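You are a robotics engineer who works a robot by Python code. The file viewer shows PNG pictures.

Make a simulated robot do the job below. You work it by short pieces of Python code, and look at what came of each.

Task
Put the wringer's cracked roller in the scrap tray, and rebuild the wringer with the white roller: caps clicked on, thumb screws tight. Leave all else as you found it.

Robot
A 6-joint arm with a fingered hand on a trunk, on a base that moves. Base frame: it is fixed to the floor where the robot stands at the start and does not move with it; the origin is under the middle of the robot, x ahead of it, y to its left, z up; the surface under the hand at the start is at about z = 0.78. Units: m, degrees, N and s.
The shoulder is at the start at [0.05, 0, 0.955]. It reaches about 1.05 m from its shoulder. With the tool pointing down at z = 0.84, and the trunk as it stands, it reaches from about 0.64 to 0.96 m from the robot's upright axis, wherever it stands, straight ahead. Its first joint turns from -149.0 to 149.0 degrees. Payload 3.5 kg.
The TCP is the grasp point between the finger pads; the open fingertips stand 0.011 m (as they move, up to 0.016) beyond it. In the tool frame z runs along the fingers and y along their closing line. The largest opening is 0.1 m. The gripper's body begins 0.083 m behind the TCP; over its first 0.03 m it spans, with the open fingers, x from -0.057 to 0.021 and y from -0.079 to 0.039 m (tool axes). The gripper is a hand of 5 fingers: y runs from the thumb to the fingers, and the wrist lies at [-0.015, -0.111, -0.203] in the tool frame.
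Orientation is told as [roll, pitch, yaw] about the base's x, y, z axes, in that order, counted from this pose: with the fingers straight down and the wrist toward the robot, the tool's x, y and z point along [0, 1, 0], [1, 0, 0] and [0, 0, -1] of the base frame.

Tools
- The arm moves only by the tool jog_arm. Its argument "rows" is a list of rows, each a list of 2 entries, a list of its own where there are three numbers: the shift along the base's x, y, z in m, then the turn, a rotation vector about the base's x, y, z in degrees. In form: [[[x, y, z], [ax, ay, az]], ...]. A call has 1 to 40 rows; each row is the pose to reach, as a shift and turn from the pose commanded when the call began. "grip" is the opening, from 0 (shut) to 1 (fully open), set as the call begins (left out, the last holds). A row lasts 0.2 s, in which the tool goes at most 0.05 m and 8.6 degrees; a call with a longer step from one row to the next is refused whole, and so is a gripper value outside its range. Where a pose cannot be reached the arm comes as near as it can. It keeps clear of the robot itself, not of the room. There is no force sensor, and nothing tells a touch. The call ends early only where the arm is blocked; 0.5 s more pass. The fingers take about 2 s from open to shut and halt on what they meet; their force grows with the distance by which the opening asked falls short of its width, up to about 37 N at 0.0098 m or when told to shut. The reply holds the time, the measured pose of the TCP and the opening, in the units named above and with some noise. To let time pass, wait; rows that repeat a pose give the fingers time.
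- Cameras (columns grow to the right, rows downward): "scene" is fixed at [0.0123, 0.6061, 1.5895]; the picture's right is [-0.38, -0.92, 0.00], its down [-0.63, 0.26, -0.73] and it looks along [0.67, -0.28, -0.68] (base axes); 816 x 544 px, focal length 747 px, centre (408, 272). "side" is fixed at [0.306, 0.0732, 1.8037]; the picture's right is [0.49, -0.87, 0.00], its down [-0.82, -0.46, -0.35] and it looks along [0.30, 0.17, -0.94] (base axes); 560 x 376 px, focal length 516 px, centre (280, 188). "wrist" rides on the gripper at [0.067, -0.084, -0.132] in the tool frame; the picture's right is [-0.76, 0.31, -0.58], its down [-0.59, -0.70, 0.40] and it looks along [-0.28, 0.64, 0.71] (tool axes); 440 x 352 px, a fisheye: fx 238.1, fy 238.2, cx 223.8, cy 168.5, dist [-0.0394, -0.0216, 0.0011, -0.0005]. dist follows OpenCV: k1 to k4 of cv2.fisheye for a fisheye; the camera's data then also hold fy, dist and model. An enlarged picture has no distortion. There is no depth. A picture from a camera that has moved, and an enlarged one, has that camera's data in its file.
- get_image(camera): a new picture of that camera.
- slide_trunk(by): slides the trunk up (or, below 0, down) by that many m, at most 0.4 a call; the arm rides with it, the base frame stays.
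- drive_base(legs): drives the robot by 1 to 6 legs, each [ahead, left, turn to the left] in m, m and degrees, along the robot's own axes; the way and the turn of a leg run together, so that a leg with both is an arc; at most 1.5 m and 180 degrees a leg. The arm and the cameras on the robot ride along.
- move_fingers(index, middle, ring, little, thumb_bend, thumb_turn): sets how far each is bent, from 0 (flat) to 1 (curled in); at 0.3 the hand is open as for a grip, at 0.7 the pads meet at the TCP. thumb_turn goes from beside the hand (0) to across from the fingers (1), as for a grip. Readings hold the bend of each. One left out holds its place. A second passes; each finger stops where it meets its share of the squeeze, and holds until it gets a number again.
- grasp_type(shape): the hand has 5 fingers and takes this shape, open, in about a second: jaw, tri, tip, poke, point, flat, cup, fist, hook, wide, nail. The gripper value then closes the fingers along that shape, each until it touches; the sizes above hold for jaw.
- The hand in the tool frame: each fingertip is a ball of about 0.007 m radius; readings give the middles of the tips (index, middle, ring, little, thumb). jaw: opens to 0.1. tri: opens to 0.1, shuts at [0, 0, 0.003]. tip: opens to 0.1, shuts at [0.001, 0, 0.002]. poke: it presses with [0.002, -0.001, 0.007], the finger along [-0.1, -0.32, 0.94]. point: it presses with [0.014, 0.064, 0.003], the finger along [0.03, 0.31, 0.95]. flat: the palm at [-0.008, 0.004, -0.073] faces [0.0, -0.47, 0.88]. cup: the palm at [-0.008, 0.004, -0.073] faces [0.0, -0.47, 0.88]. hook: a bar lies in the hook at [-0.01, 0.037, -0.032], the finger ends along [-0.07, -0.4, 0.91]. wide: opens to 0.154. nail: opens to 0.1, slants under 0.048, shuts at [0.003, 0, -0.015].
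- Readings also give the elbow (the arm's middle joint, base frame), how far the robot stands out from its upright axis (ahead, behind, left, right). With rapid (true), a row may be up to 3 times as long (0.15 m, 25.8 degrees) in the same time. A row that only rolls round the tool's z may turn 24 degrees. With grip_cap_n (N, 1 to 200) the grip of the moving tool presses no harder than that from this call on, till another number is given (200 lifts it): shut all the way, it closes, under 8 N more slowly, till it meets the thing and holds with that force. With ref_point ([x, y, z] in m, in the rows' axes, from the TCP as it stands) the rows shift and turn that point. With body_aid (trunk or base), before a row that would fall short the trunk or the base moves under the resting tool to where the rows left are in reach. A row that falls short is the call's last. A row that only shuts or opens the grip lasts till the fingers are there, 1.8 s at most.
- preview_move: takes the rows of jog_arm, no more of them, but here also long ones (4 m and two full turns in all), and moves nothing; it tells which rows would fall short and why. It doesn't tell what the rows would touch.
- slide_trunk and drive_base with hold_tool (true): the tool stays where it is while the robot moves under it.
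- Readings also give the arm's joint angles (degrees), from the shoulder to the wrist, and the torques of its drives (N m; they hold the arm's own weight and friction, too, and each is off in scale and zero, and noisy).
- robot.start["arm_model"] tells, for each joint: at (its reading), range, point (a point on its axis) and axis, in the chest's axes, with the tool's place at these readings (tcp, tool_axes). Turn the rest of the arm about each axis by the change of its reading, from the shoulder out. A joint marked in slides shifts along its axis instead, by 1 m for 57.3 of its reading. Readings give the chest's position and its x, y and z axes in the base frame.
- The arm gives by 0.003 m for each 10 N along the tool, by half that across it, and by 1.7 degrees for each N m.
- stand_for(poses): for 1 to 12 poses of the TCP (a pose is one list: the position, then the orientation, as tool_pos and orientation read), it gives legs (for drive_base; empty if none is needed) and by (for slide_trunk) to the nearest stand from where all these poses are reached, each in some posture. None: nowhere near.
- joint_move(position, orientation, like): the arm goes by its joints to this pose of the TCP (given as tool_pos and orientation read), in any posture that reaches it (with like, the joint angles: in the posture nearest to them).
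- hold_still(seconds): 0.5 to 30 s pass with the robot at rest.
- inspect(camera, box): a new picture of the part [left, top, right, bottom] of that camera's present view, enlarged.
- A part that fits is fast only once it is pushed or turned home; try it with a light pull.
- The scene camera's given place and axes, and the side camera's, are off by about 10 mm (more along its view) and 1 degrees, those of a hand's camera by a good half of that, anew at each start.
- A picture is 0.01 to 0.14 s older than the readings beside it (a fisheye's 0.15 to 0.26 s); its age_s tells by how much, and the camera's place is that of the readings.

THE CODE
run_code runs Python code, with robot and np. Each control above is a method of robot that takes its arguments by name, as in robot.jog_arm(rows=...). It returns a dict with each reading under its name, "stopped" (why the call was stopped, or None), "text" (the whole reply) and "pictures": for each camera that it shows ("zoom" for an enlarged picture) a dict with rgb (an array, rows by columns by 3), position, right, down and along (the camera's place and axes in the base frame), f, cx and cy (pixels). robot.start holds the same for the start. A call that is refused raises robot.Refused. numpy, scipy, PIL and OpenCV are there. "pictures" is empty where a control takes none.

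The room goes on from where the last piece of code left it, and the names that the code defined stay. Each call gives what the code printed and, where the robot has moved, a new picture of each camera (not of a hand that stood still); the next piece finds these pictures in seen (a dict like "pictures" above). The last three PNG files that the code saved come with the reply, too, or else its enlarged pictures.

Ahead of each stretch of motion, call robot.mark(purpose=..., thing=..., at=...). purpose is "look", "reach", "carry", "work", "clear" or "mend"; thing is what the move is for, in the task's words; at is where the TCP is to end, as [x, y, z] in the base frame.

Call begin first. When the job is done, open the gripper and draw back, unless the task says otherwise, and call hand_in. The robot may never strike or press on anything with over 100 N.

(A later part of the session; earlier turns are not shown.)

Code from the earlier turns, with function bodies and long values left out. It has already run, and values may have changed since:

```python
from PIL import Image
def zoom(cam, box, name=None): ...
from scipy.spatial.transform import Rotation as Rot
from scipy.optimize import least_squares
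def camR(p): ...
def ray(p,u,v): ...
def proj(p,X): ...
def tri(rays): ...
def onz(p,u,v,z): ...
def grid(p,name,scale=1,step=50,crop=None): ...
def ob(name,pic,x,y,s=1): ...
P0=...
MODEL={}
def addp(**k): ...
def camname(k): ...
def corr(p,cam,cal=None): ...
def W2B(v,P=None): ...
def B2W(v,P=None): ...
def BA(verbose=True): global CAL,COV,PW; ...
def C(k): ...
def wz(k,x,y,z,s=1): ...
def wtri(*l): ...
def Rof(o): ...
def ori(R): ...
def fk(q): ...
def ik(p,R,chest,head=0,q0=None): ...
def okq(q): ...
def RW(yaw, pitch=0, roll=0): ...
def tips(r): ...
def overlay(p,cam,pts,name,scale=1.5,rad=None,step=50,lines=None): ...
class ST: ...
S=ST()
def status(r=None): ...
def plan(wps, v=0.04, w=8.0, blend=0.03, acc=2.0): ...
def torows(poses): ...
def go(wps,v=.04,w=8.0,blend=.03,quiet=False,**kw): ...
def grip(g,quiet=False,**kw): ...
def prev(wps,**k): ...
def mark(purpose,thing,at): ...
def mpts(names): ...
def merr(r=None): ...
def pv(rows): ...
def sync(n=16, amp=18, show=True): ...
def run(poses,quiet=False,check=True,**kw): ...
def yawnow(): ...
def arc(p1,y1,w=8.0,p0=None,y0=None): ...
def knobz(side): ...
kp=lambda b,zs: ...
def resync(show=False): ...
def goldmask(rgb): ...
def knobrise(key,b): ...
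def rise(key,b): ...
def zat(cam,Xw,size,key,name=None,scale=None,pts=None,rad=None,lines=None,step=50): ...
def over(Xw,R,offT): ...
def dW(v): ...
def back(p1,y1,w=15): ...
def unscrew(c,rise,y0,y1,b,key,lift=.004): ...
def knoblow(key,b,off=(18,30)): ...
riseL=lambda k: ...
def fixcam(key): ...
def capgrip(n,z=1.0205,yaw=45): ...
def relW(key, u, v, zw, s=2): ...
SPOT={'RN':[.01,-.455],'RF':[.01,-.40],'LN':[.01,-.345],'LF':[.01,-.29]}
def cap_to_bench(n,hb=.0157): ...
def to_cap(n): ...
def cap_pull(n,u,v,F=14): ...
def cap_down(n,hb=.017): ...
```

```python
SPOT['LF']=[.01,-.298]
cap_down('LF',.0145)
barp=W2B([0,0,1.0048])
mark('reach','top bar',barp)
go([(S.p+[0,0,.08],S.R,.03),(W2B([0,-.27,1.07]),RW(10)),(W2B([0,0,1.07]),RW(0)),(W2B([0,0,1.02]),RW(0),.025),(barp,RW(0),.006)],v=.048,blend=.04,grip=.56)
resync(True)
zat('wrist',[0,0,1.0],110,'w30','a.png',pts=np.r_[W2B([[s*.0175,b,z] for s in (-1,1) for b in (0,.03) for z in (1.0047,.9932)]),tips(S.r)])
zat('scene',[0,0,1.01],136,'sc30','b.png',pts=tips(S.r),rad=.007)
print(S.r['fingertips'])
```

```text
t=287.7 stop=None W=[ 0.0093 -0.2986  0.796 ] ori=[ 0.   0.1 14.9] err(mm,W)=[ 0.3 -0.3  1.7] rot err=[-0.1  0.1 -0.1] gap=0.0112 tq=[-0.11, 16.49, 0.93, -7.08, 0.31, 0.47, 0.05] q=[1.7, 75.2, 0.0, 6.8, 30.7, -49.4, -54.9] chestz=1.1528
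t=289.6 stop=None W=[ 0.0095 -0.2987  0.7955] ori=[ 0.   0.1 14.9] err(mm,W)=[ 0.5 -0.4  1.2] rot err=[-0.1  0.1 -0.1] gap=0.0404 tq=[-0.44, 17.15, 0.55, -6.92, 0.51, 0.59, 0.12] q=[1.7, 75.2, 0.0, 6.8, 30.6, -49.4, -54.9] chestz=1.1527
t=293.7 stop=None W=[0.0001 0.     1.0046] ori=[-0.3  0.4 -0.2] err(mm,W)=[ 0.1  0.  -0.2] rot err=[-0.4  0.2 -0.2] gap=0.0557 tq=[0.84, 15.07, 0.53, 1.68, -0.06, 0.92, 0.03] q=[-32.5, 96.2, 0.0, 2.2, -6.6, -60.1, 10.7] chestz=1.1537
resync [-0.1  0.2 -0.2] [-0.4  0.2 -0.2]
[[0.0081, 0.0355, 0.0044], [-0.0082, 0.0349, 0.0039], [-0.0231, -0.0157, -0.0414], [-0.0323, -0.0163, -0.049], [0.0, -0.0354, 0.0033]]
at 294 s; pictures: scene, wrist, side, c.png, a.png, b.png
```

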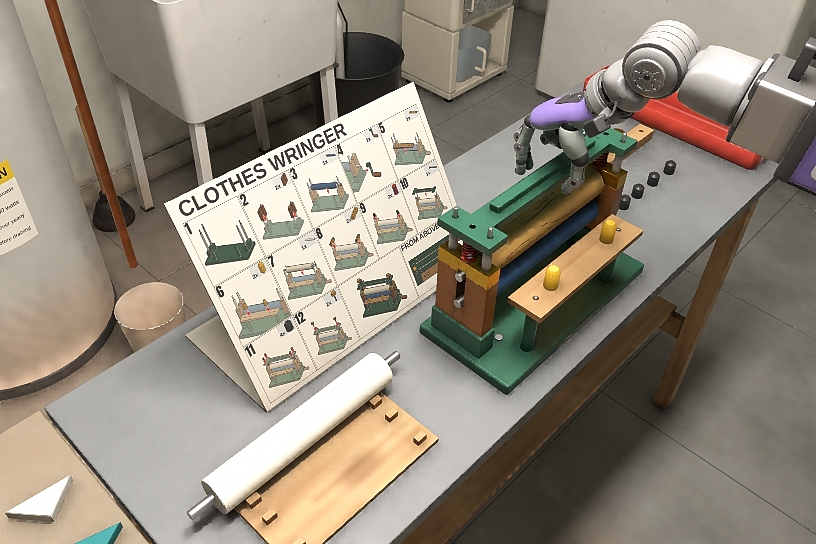

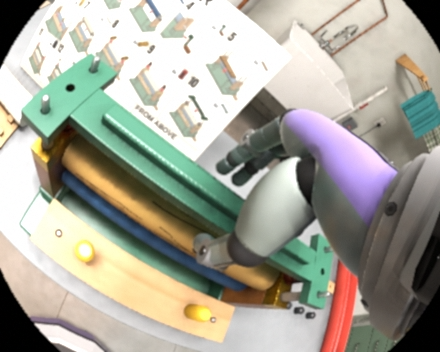

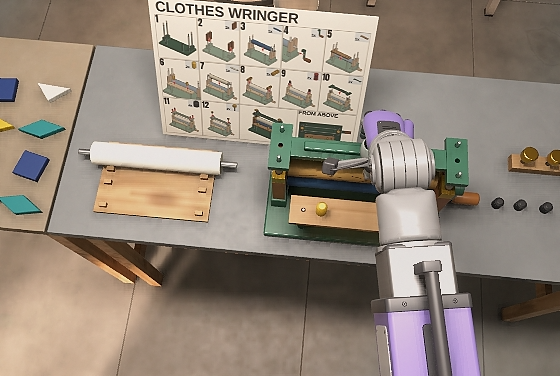

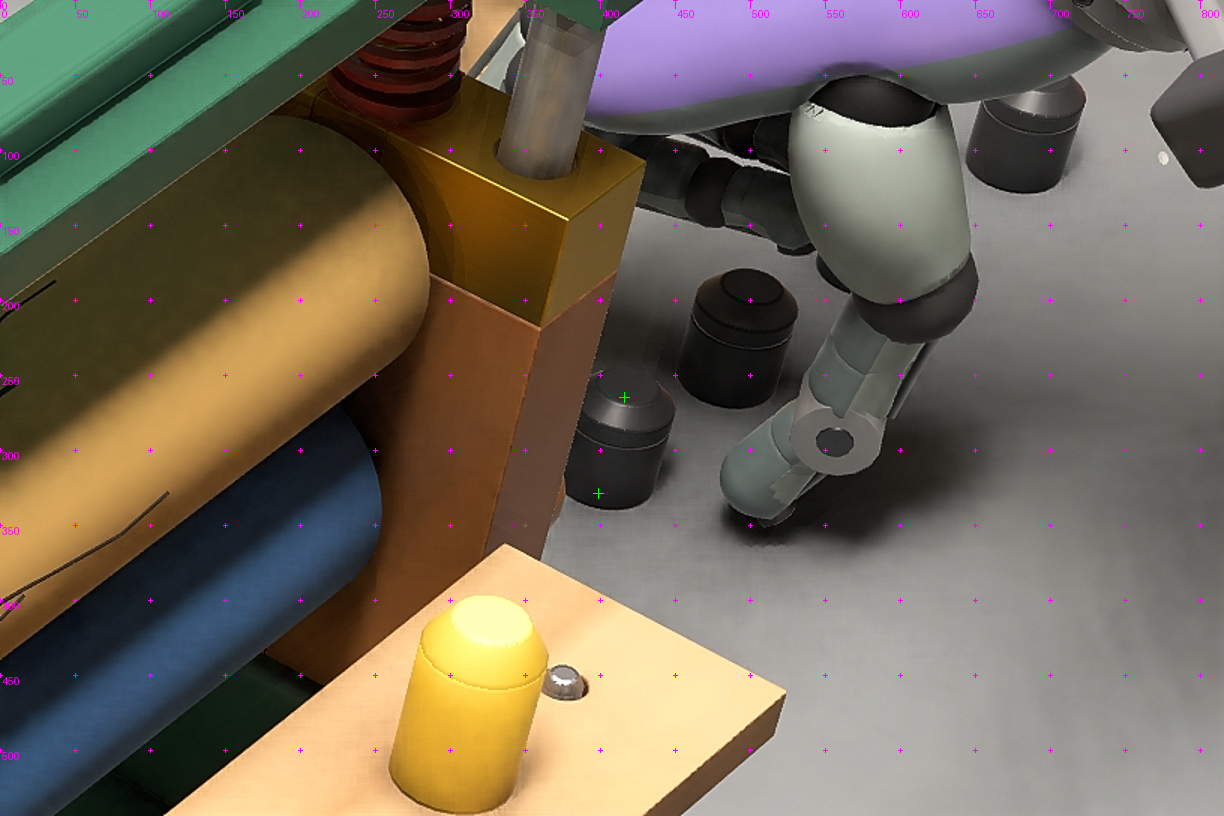

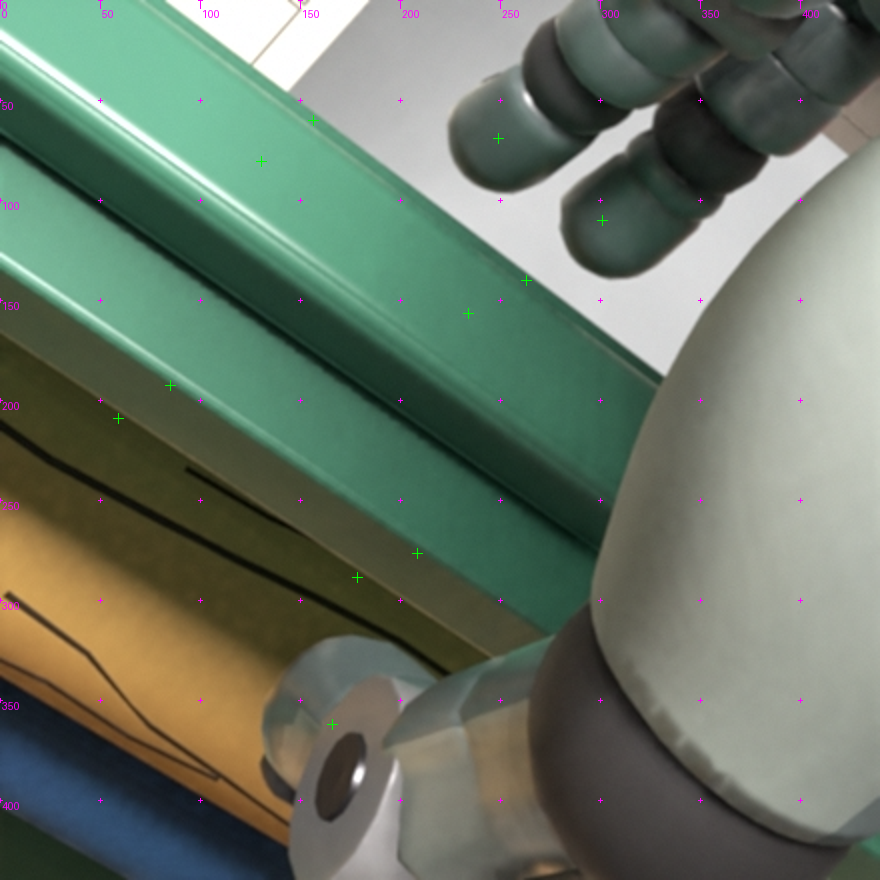

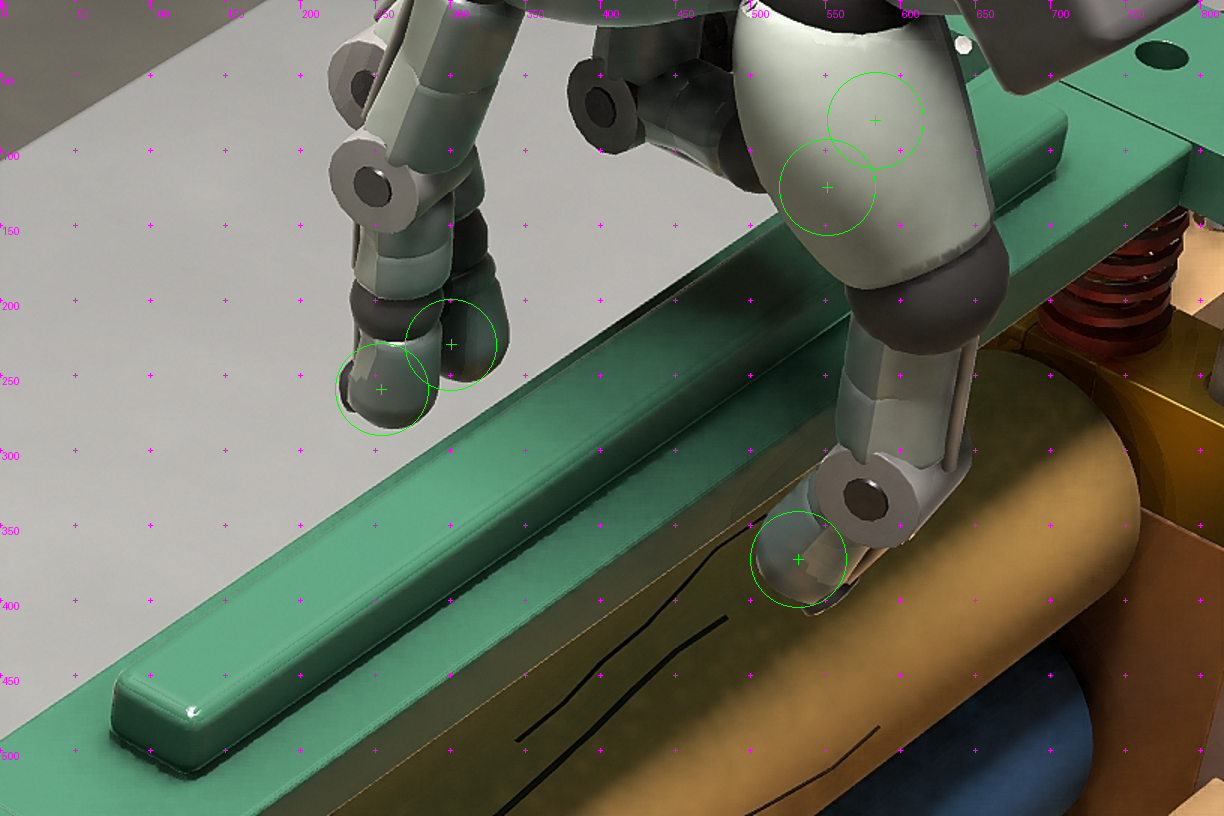

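```python
mark('work','top bar',W2B([0,0,1.05]))
run([(W2B([0,0,1.0032]),RW(0))]*2,grip=0.0,grip_cap_n=28,quiet=True)
grip(0.0); print(S.r['fingertips'])
barG=(S.p.copy(),S.R.copy(),S.r)
zat('scene',[0,.15,1.005],136,'scBL','a.png',pts=mpts(['barL_of','barL_on','barL_in','holeL']))
zat('scene',[0,-.15,1.005],136,'scBR','b.png',pts=mpts(['barR_if','barR_on','barR_in','holeR']))
a=zat('side',[0,.15,1.005],93,'siBL','c1.png',pts=mpts(['barL_of','barL_on','barL_in','holeL']))
a=zat('side',[0,-.15,1.005],93,'siBR','c2.png',pts=mpts(['barR_if','barR_on','barR_in','holeR']))
def hcat(fs,out,crop=None):
    ims=[Image.open(f) for f in fs]
    if crop: ims=[i.crop(crop) for i in ims]
    o=Image.new('RGB',(sum(i.width for i in ims),max(i.height for i in ims))); x=0
    for i in ims: o.paste(i,(x,0)); x+=i.width
    o.save(out)
    import os
    for f in fs: os.remove(f)
hcat(['c1.png','c2.png'],'c.png',(300,0,900,752))
zat('wrist',[0,.15,1.005],100,'wBL',None); zat('wrist',[0,0,1.0],110,'wBM',None);
```

```text
t=295.5 stop=None W=[-0.002   0.0014  1.0044] ori=[ 0.1 -0.1  0. ] err(mm,W)=[-2.   1.4  1.2] rot err=[ 0.1 -0.1  0. ] gap=0.0344 tq=[-0.76, 16.1, -0.21, 1.34, -0.11, 0.83, -0.01] q=[-32.3, 96.0, 0.0, 2.1, -6.0, -59.3, 10.3] chestz=1.1537
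[[0.0091, 0.0254, 0.0043], [-0.0084, 0.0257, 0.004], [-0.0231, -0.0157, -0.0414], [-0.0323, -0.0163, -0.049], [0.0, -0.023, 0.004]]
at 295 s; pictures: scene, wrist, side, a.png, b.png, c.png
```

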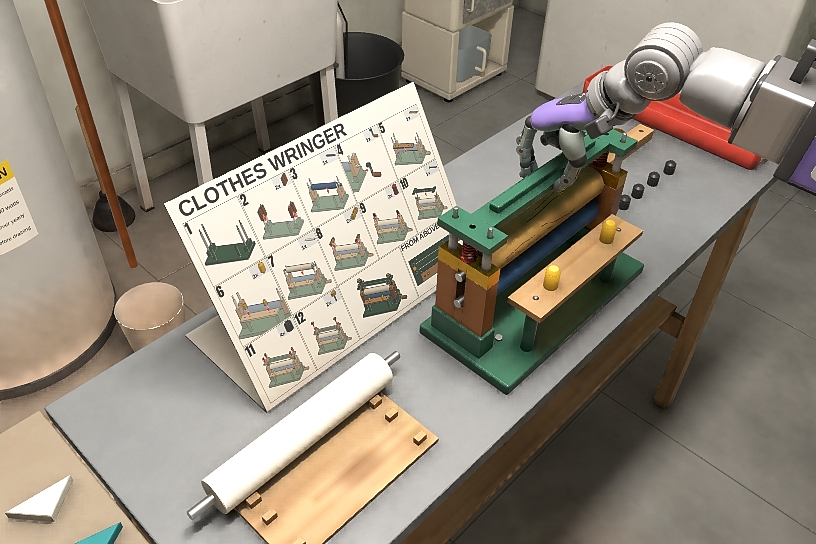

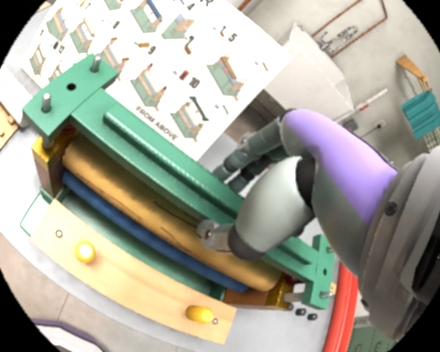

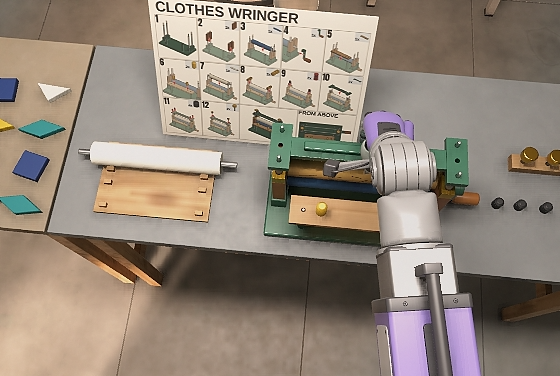

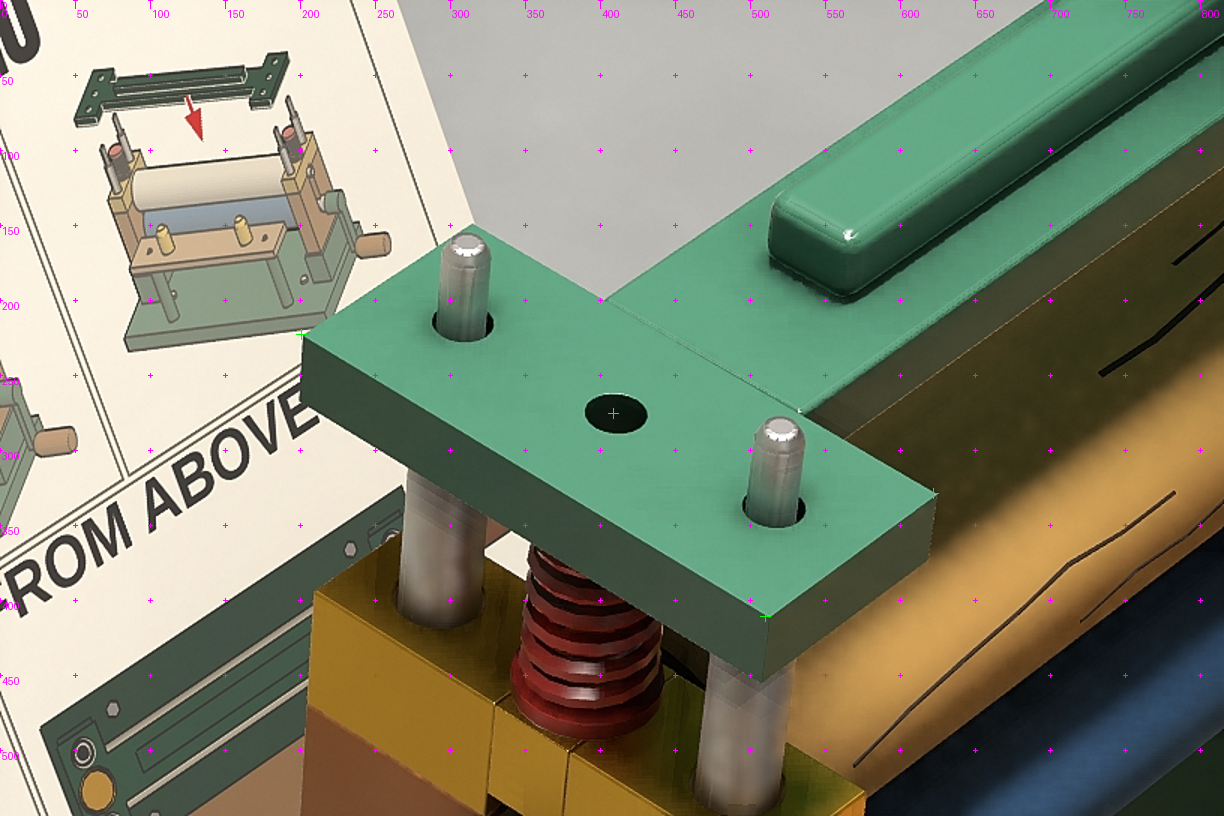

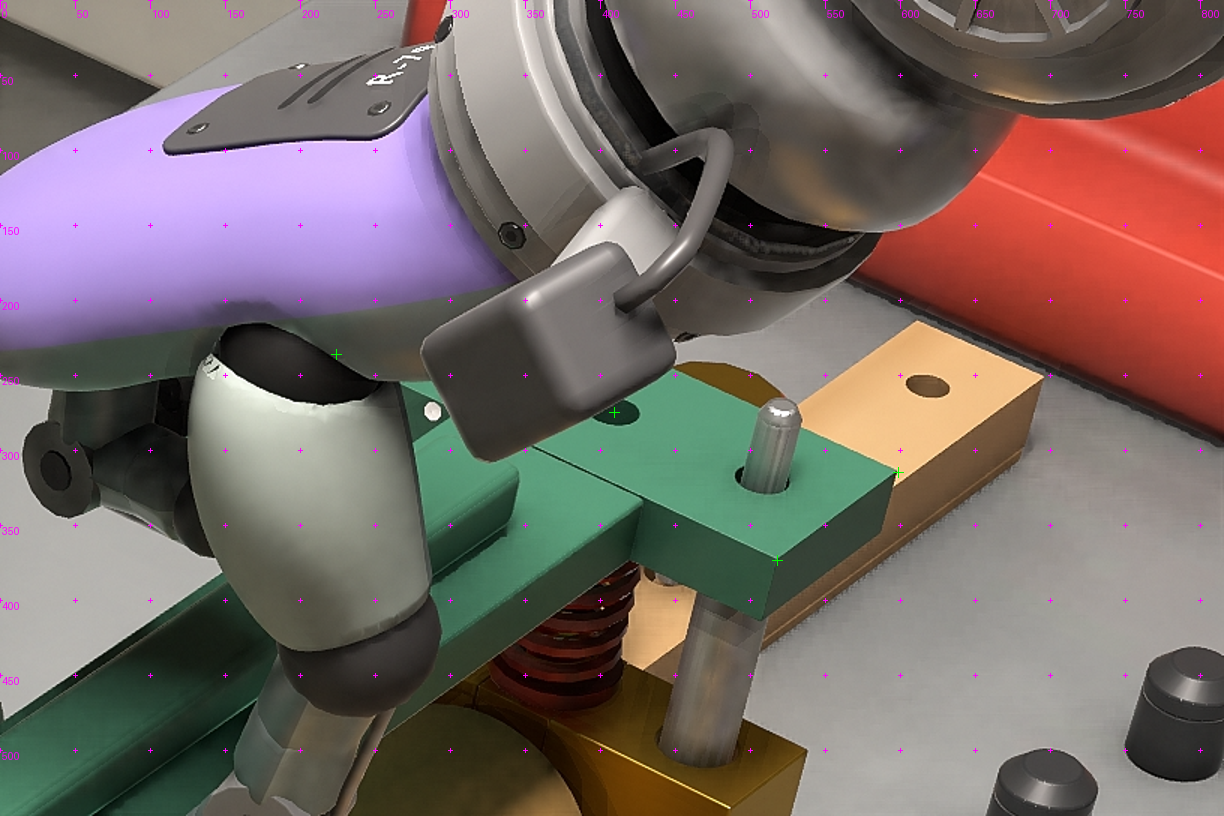

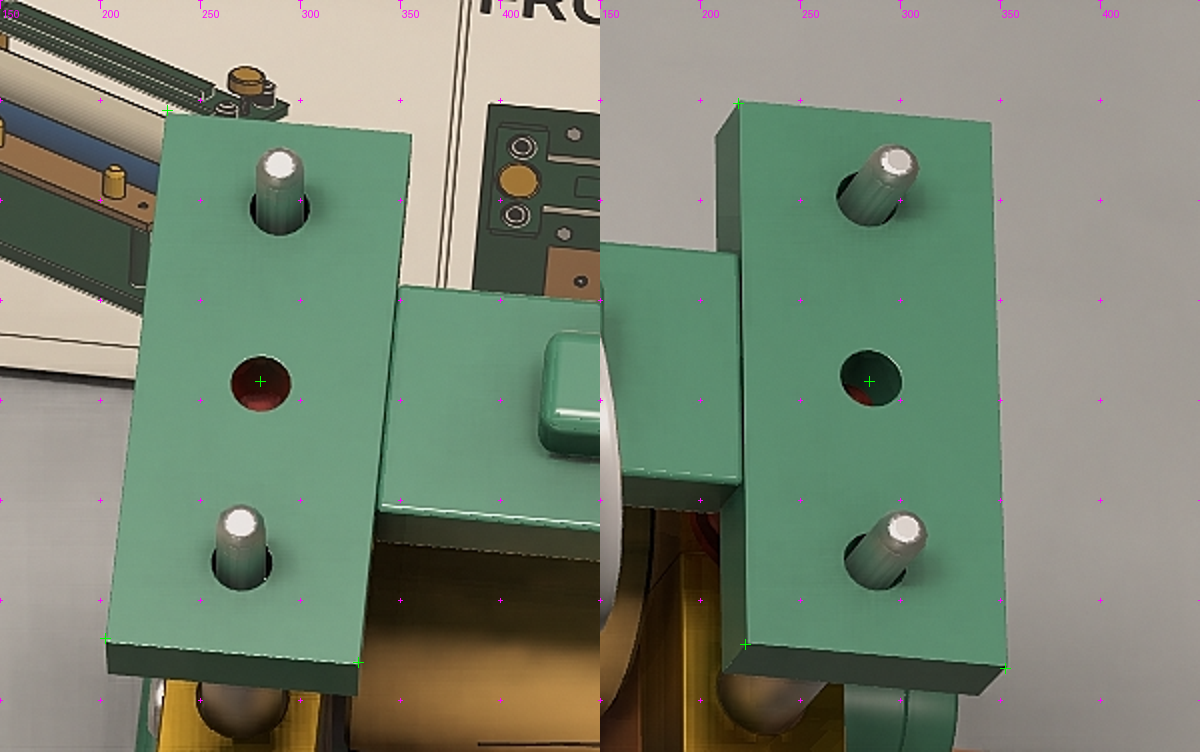

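```python
addp(zpin=1.019)
MODEL.update(pLF='c,L,zpin',pLN='-c,L,zpin',pRF='c,-L,zpin',pRN='-c,-L,zpin')
ob('pLF','scBL',467,243,1.5); ob('pLN','scBL',781,429,1.5); ob('pRN','scBR',782,408,1.5)
ob('pLF','siBL',580,165,2); ob('pLN','siBL',540,523,2); ob('pRF','siBR',597,161,2); ob('pRN','siBR',604,527,2)
print(wtri(('scBL',467,243,1.5),('siBL',580,165,2)),wtri(('scBL',781,429,1.5),('siBL',540,523,2)),wtri(('scBR',782,408,1.5),('siBR',604,527,2)))
PW['zpin']=1.0195
run([(S.p,S.R)]*2+plan([(S.p+[0,0,.010],S.R,.003)])); print(S.r['fingertips'])
up=lambda names,dz: mpts(names)+[0,0,dz]
zat('scene',[0,.15,1.01],136,'sc31L','a.png',pts=up(['barL_of','barL_on','barL_in','holeL'],.01))
zat('scene',[0,-.15,1.01],136,'sc31R','b.png',pts=up(['barR_if','barR_on','barR_in','holeR'],.01))
```

```text
(array([0.0278, 0.1499, 1.0188]), array([0.2, 0.2])) (array([-0.0282,  0.15  ,  1.0186]), array([0., 0.])) (array([-0.028 , -0.1497,  1.0186]), array([0.1, 0.1]))
t=297.0 stop=None W=[0.0003 0.0003 1.0116] ori=[0.1 0.  0. ] err(mm,W)=[ 0.3  0.3 -1.6] rot err=[0.1 0.  0. ] gap=0.0271 tq=[-0.84, 20.44, 0.12, 4.01, -0.19, 1.47, 0.21] q=[-32.2, 96.9, 0.0, 2.2, -5.8, -60.2, 10.1] chestz=1.1537
[[0.0077, 0.0244, 0.0042], [-0.0086, 0.024, 0.0045], [-0.0227, -0.0197, -0.0551], [-0.032, -0.0176, -0.0614], [-0.0007, -0.0206, 0.0024]]
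at 297 s; pictures: scene, wrist, side, a.png, b.png
```

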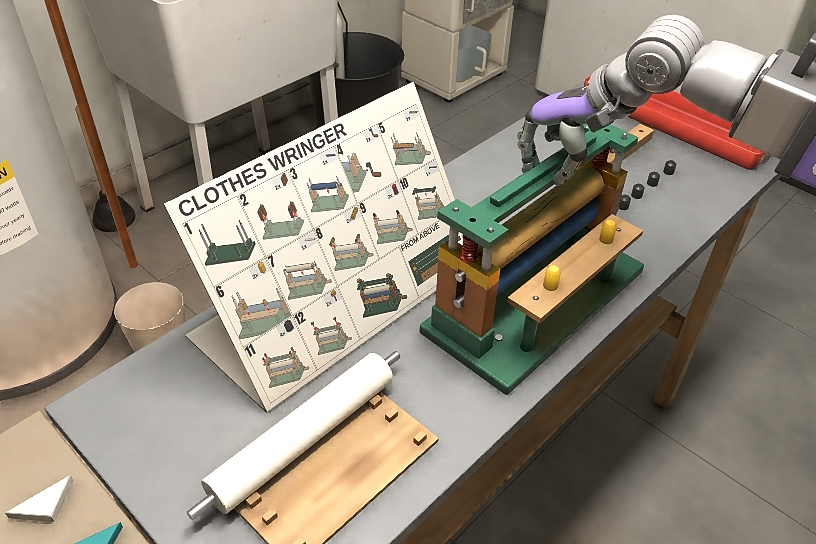

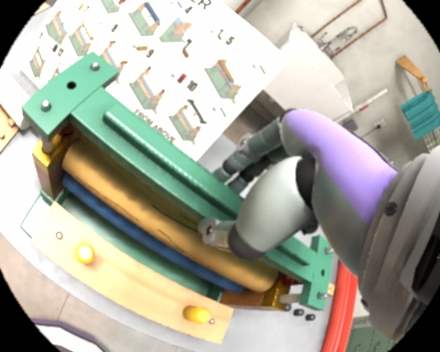

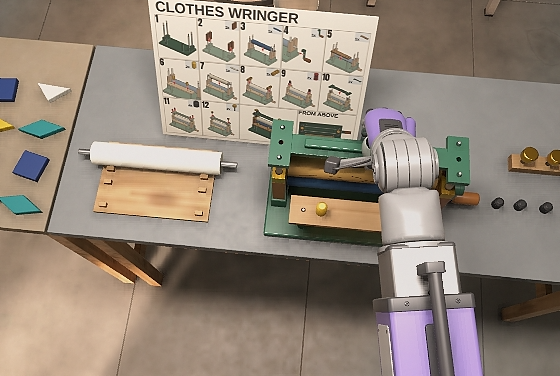

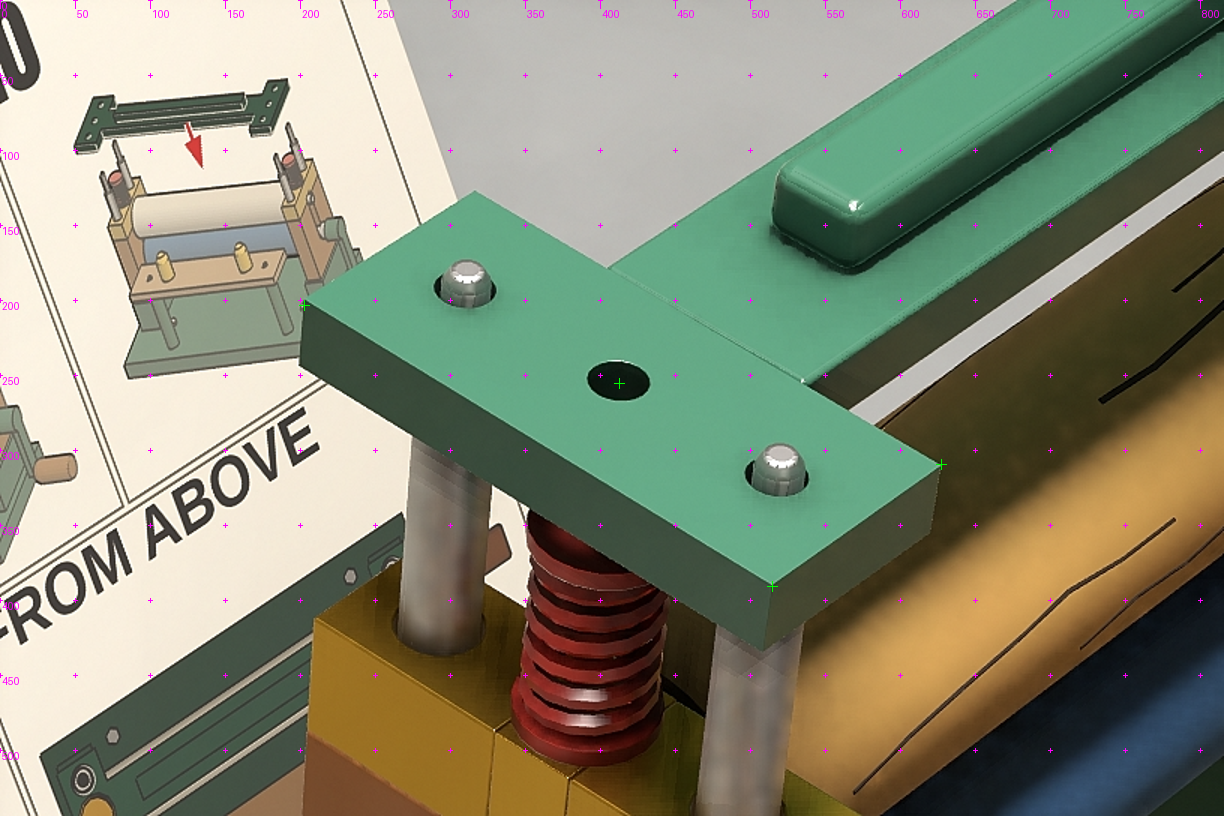

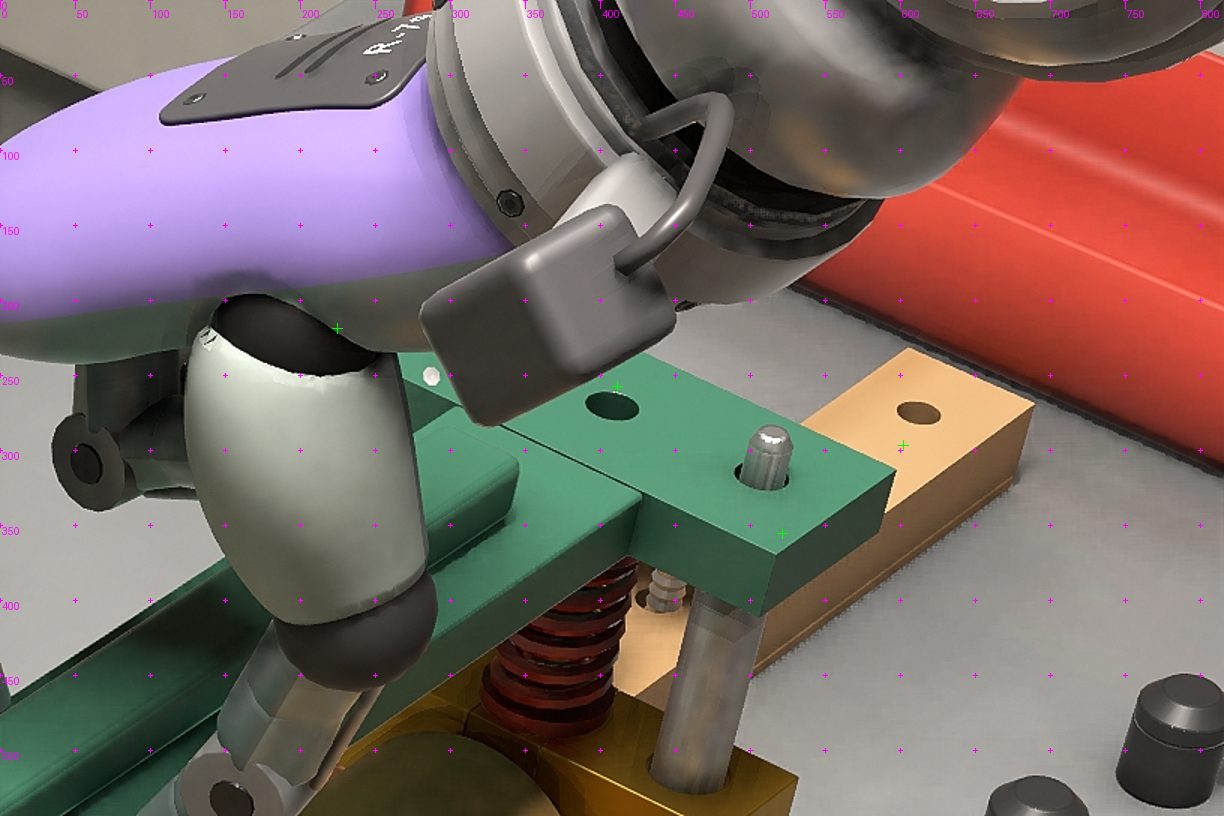

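```python
PW['zpin']=P0['zpin']=1.0186
go([(W2B([0,0,1.04]),RW(0),.006),(W2B([0,0,1.06]),RW(0),.012)]); print(S.r['fingertips'])
zat('scene',[0,.15,1.05],136,'sc32L','a.png',pts=up(['barL_of','barL_on','barL_in','holeL'],.055))
zat('scene',[0,-.15,1.05],136,'sc32R','b.png',pts=up(['barR_if','barR_on','barR_in','holeR'],.055))
zat('side',[0,.15,1.05],93,'si32L','c1.png',pts=up(['barL_of','barL_on','barL_in','holeL'],.055))
zat('side',[0,-.15,1.05],93,'si32R','c2.png',pts=up(['barR_if','barR_on','barR_in','holeR'],.055))
hcat(['c1.png','c2.png'],'c.png',(300,0,900,752))
```

```text
t=298.8 stop=None W=[-0.0001  0.0009  1.0608] ori=[0.1 0.  0. ] err(mm,W)=[-0.1  0.9  0.8] rot err=[0.1 0.  0. ] gap=0.0271 tq=[-0.83, 19.65, 0.51, 6.33, -0.2, 1.6, 0.19] q=[-32.3, 102.2, 0.0, 2.6, -5.6, -65.5, 9.5] chestz=1.1537
[[0.0077, 0.0244, 0.0042], [-0.0086, 0.024, 0.0045], [-0.0227, -0.0197, -0.0551], [-0.032, -0.0176, -0.0614], [-0.0007, -0.0206, 0.0024]]
at 299 s; pictures: scene, wrist, side, a.png, b.png, c.png
```

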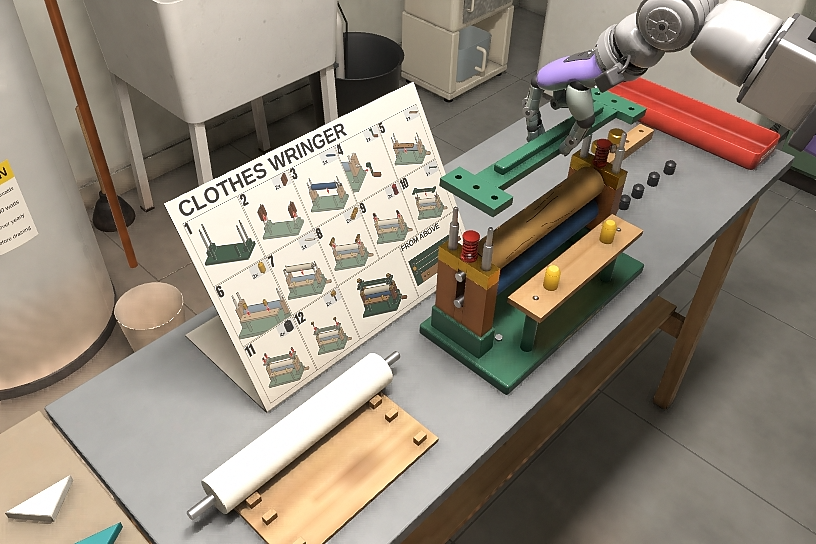

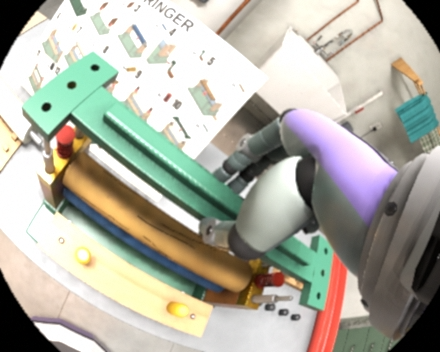

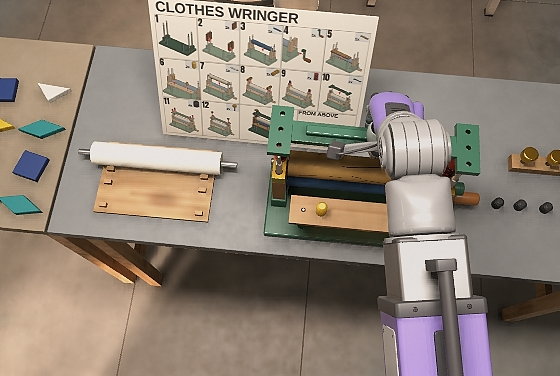

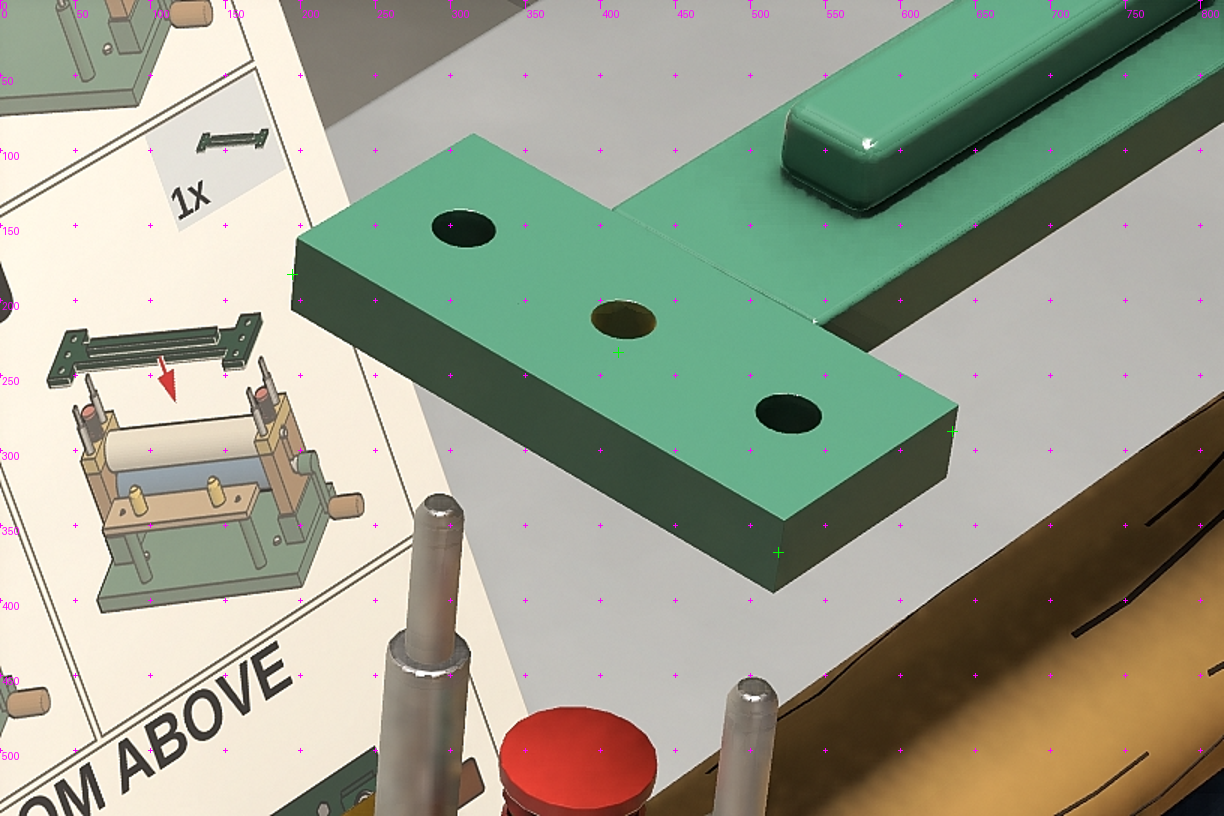

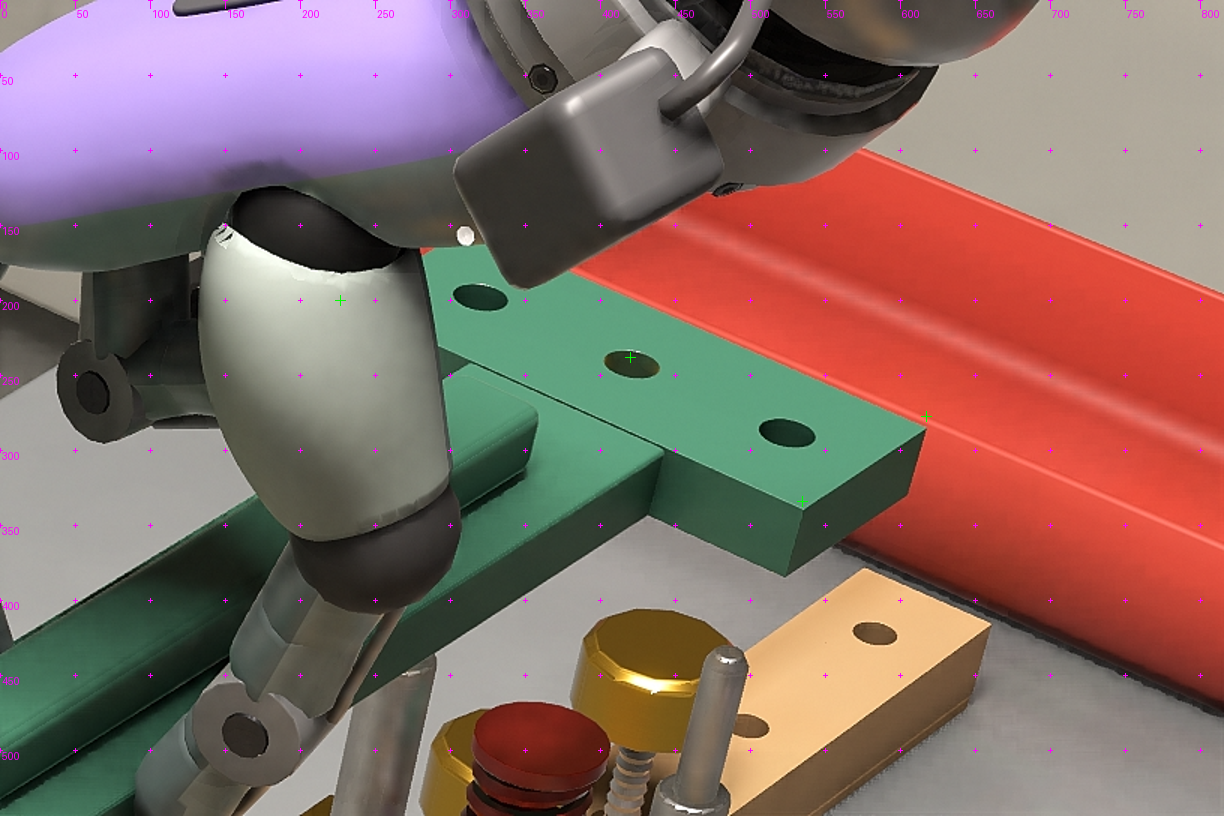

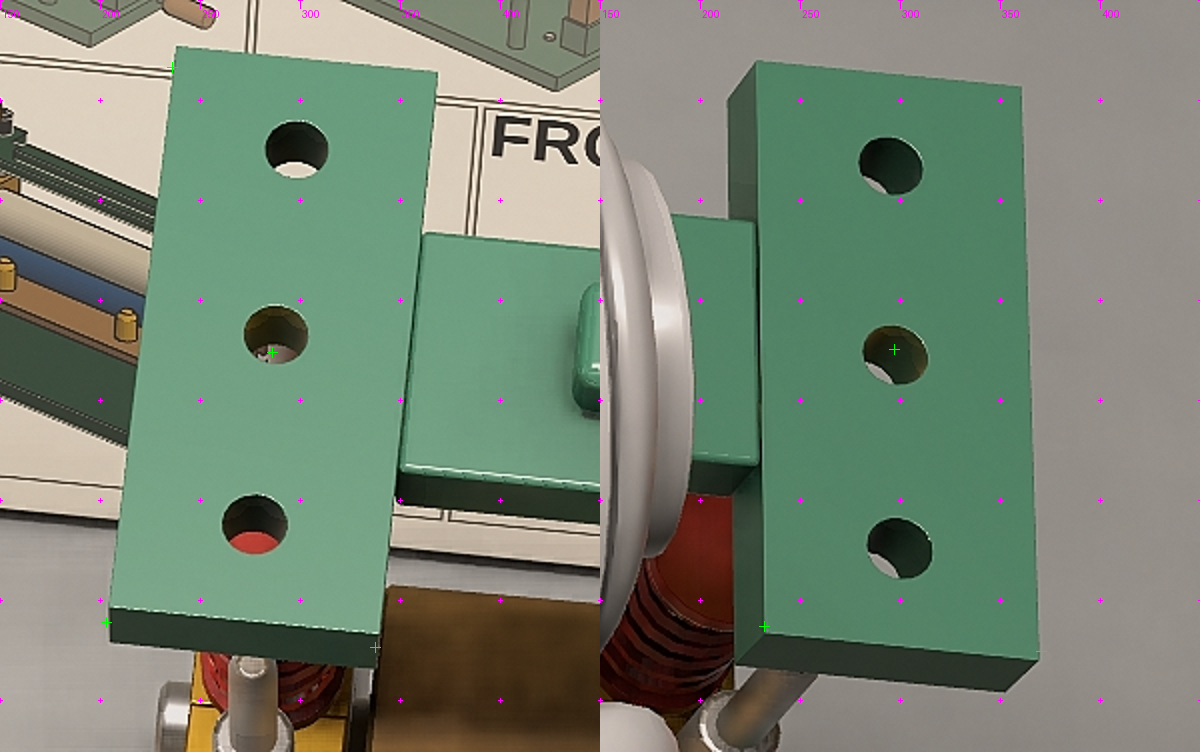

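```python
BARM={'hL':[0,.15,0],'hLF':[.028,.15,0],'hLN':[-.028,.15,0],'hR':[0,-.15,0],'hRF':[.028,-.15,0],'hRN':[-.028,-.15,0],
 'Lof':[.0419,.168,0],'Lon':[-.0419,.168,0],'Lif':[.0419,.132,0],'Lin':[-.0419,.132,0],'Rof':[.0419,-.168,0],'Ron':[-.0419,-.168,0],'Rif':[.0419,-.132,0],'Rin':[-.0419,-.132,0]}
def fitpose(M,obs,x0):
    # rigid pose (W frame: centre, rotation vector in degrees) of a part from picked points
    def f(x):
        R=Rot.from_rotvec(x[3:],degrees=True).as_matrix()
        r=[proj(C(k),W2B(x[:3]+R@np.array(M[n])))[0]-np.array([u,v])/s for n,k,u,v,s in obs]
        return np.r_[np.concatenate(r),x[3:]/30]
    s=least_squares(f,np.r_[x0,0,0,0]); print('pose',s.x[:3],np.round(s.x[3:],2),'rms px',round(float(np.std(s.fun[:-3])),2)); return s.x
x=fitpose(BARM,[('hLF','sc32L',463,228,1.5),('hL','sc32L',623,319,1.5),('hLN','sc32L',788,413,1.5),('hRF','sc32R',480,296,1.5),('hR','sc32R',631,363,1.5),('hRN','sc32R',787,432,1.5),
 ('hLF','si32L',596,149,2),('hL','si32L',576,335,2),('hLN','si32L',555,524,2),('hRF','si32R',591,166,2),('hR','si32R',595,355,2),('hRN','si32R',599,548,2)],[0,0,1.06])
barspot=np.array([-.047,.412])
R=RW(.3,0,-1.0); print(R[:,0])
mark('carry','top bar',W2B([*barspot,.798]))
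go([(W2B([*barspot,1.07]),R),(W2B([*barspot,.86]),R,.035),(W2B([*barspot,.822]),R,.015)],v=.04,blend=.04)
resync(True)
ov=lambda z:np.array([W2B(np.array(BARM[n])+[*barspot,z]) for n in BARM])
zat('scene',[-.047,.412,.80],330,'sc33','a.png',pts=ov(.823))
zat('side',[-.047,.412,.80],220,'si33','b.png',pts=ov(.823))
```

```text
pose [-0.     -0.0005  1.0617] [ 1.22 -0.5  -0.05] rms px 0.24
[-0.3998  0.9164 -0.0175]
t=303.3 stop=None W=[-0.0476  0.4118  0.824 ] ori=[-1.2 -0.1  0.4] err(mm,W)=[-0.6 -0.2  2. ] rot err=[-0.1 -0.2  0.1] gap=0.0271 tq=[-0.13, 26.45, -0.11, -6.36, -0.97, 0.9, 0.2] q=[-70.4, 79.5, 0.0, 11.9, -32.5, -57.0, 59.1] chestz=1.1534
resync [-0.2 -0.1  0.1] [-0.1 -0.2  0.1]
at 303 s; pictures: scene, wrist, side, a.png, b.png
```

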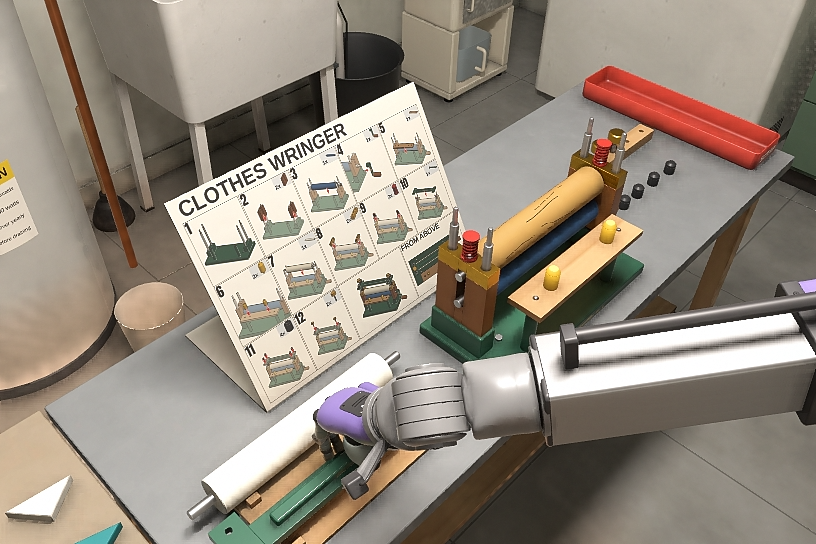

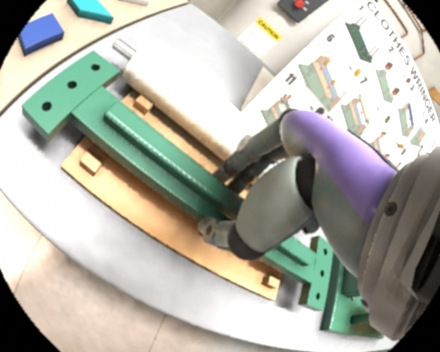

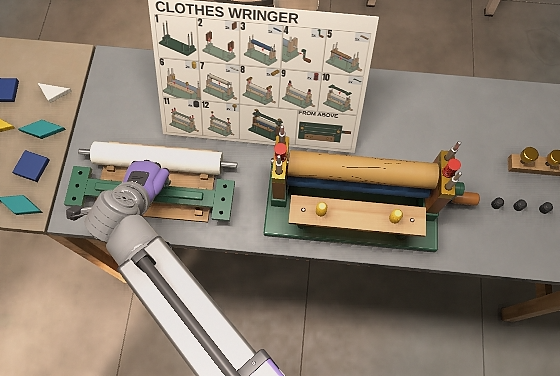

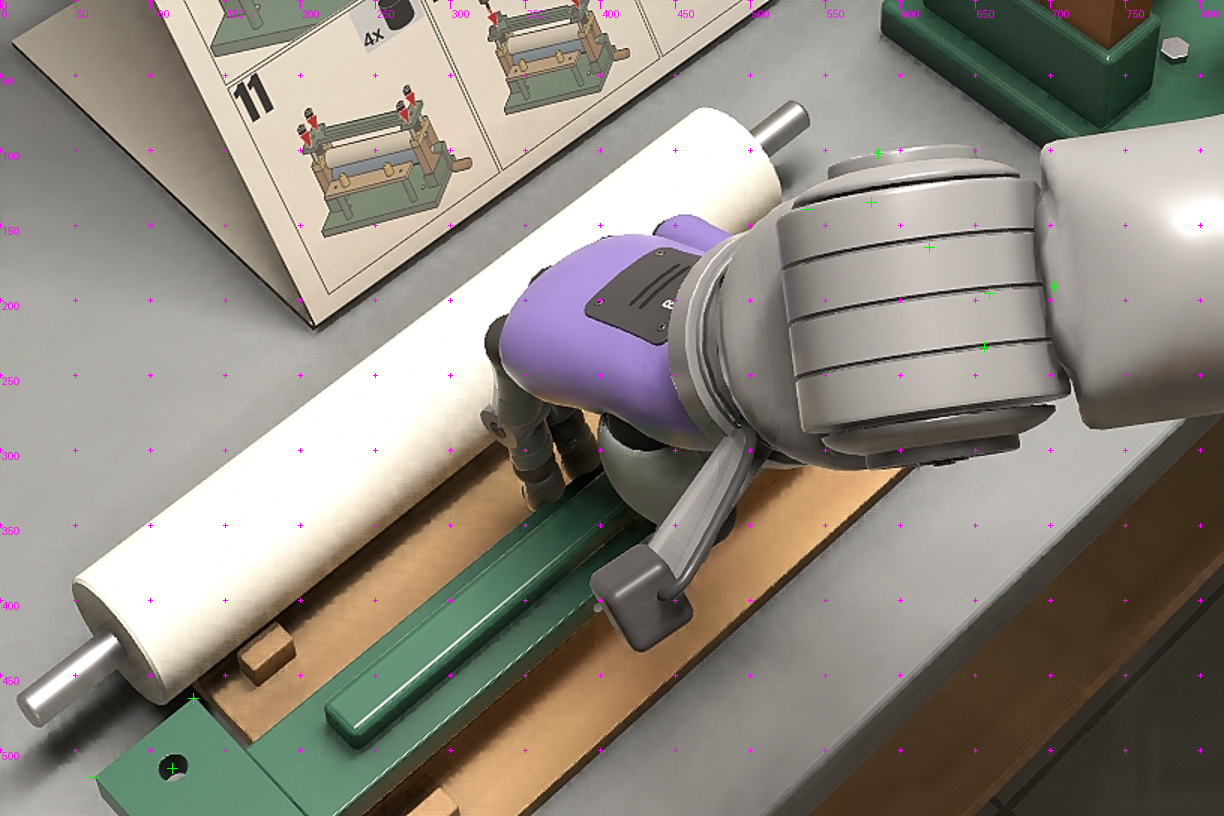

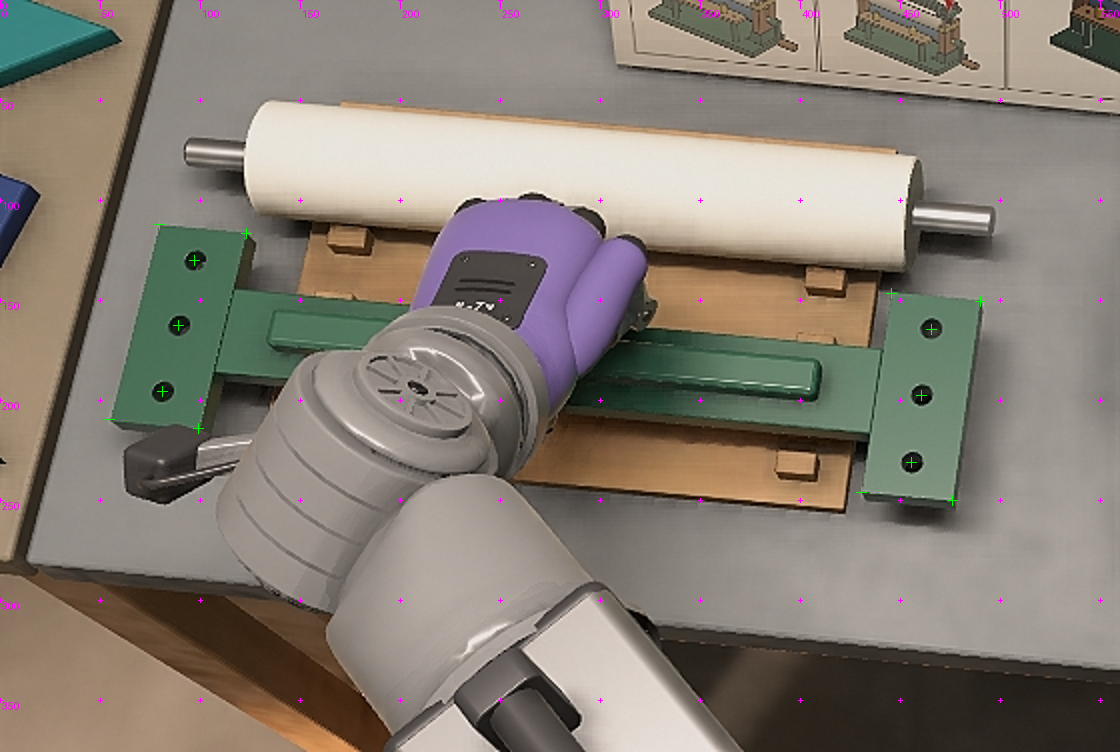

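```python
go([(S.p+[0,0,-.018],S.R,.008),(S.p+[0,0,-.026],S.R,.003)])
zat('wrist',[-.047,.47,.80],160,'w34','a.png')
zat('side',[-.047,.412,.80],220,'si34','b.png',pts=ov(.799))
```

```text
t=304.8 stop=None W=[-0.0481  0.4139  0.7992] ori=[-1.  -0.3  0.3] err(mm,W)=[-1.   1.9  3.1] rot err=[ 0.3 -0.1 -0.1] gap=0.027 tq=[0.68, 18.04, -0.37, -5.03, -0.5, 0.23, -0.1] q=[-70.5, 77.6, 0.0, 12.1, -33.2, -55.4, 60.3] chestz=1.1532
at 305 s; pictures: scene, wrist, side, a.png, b.png
```

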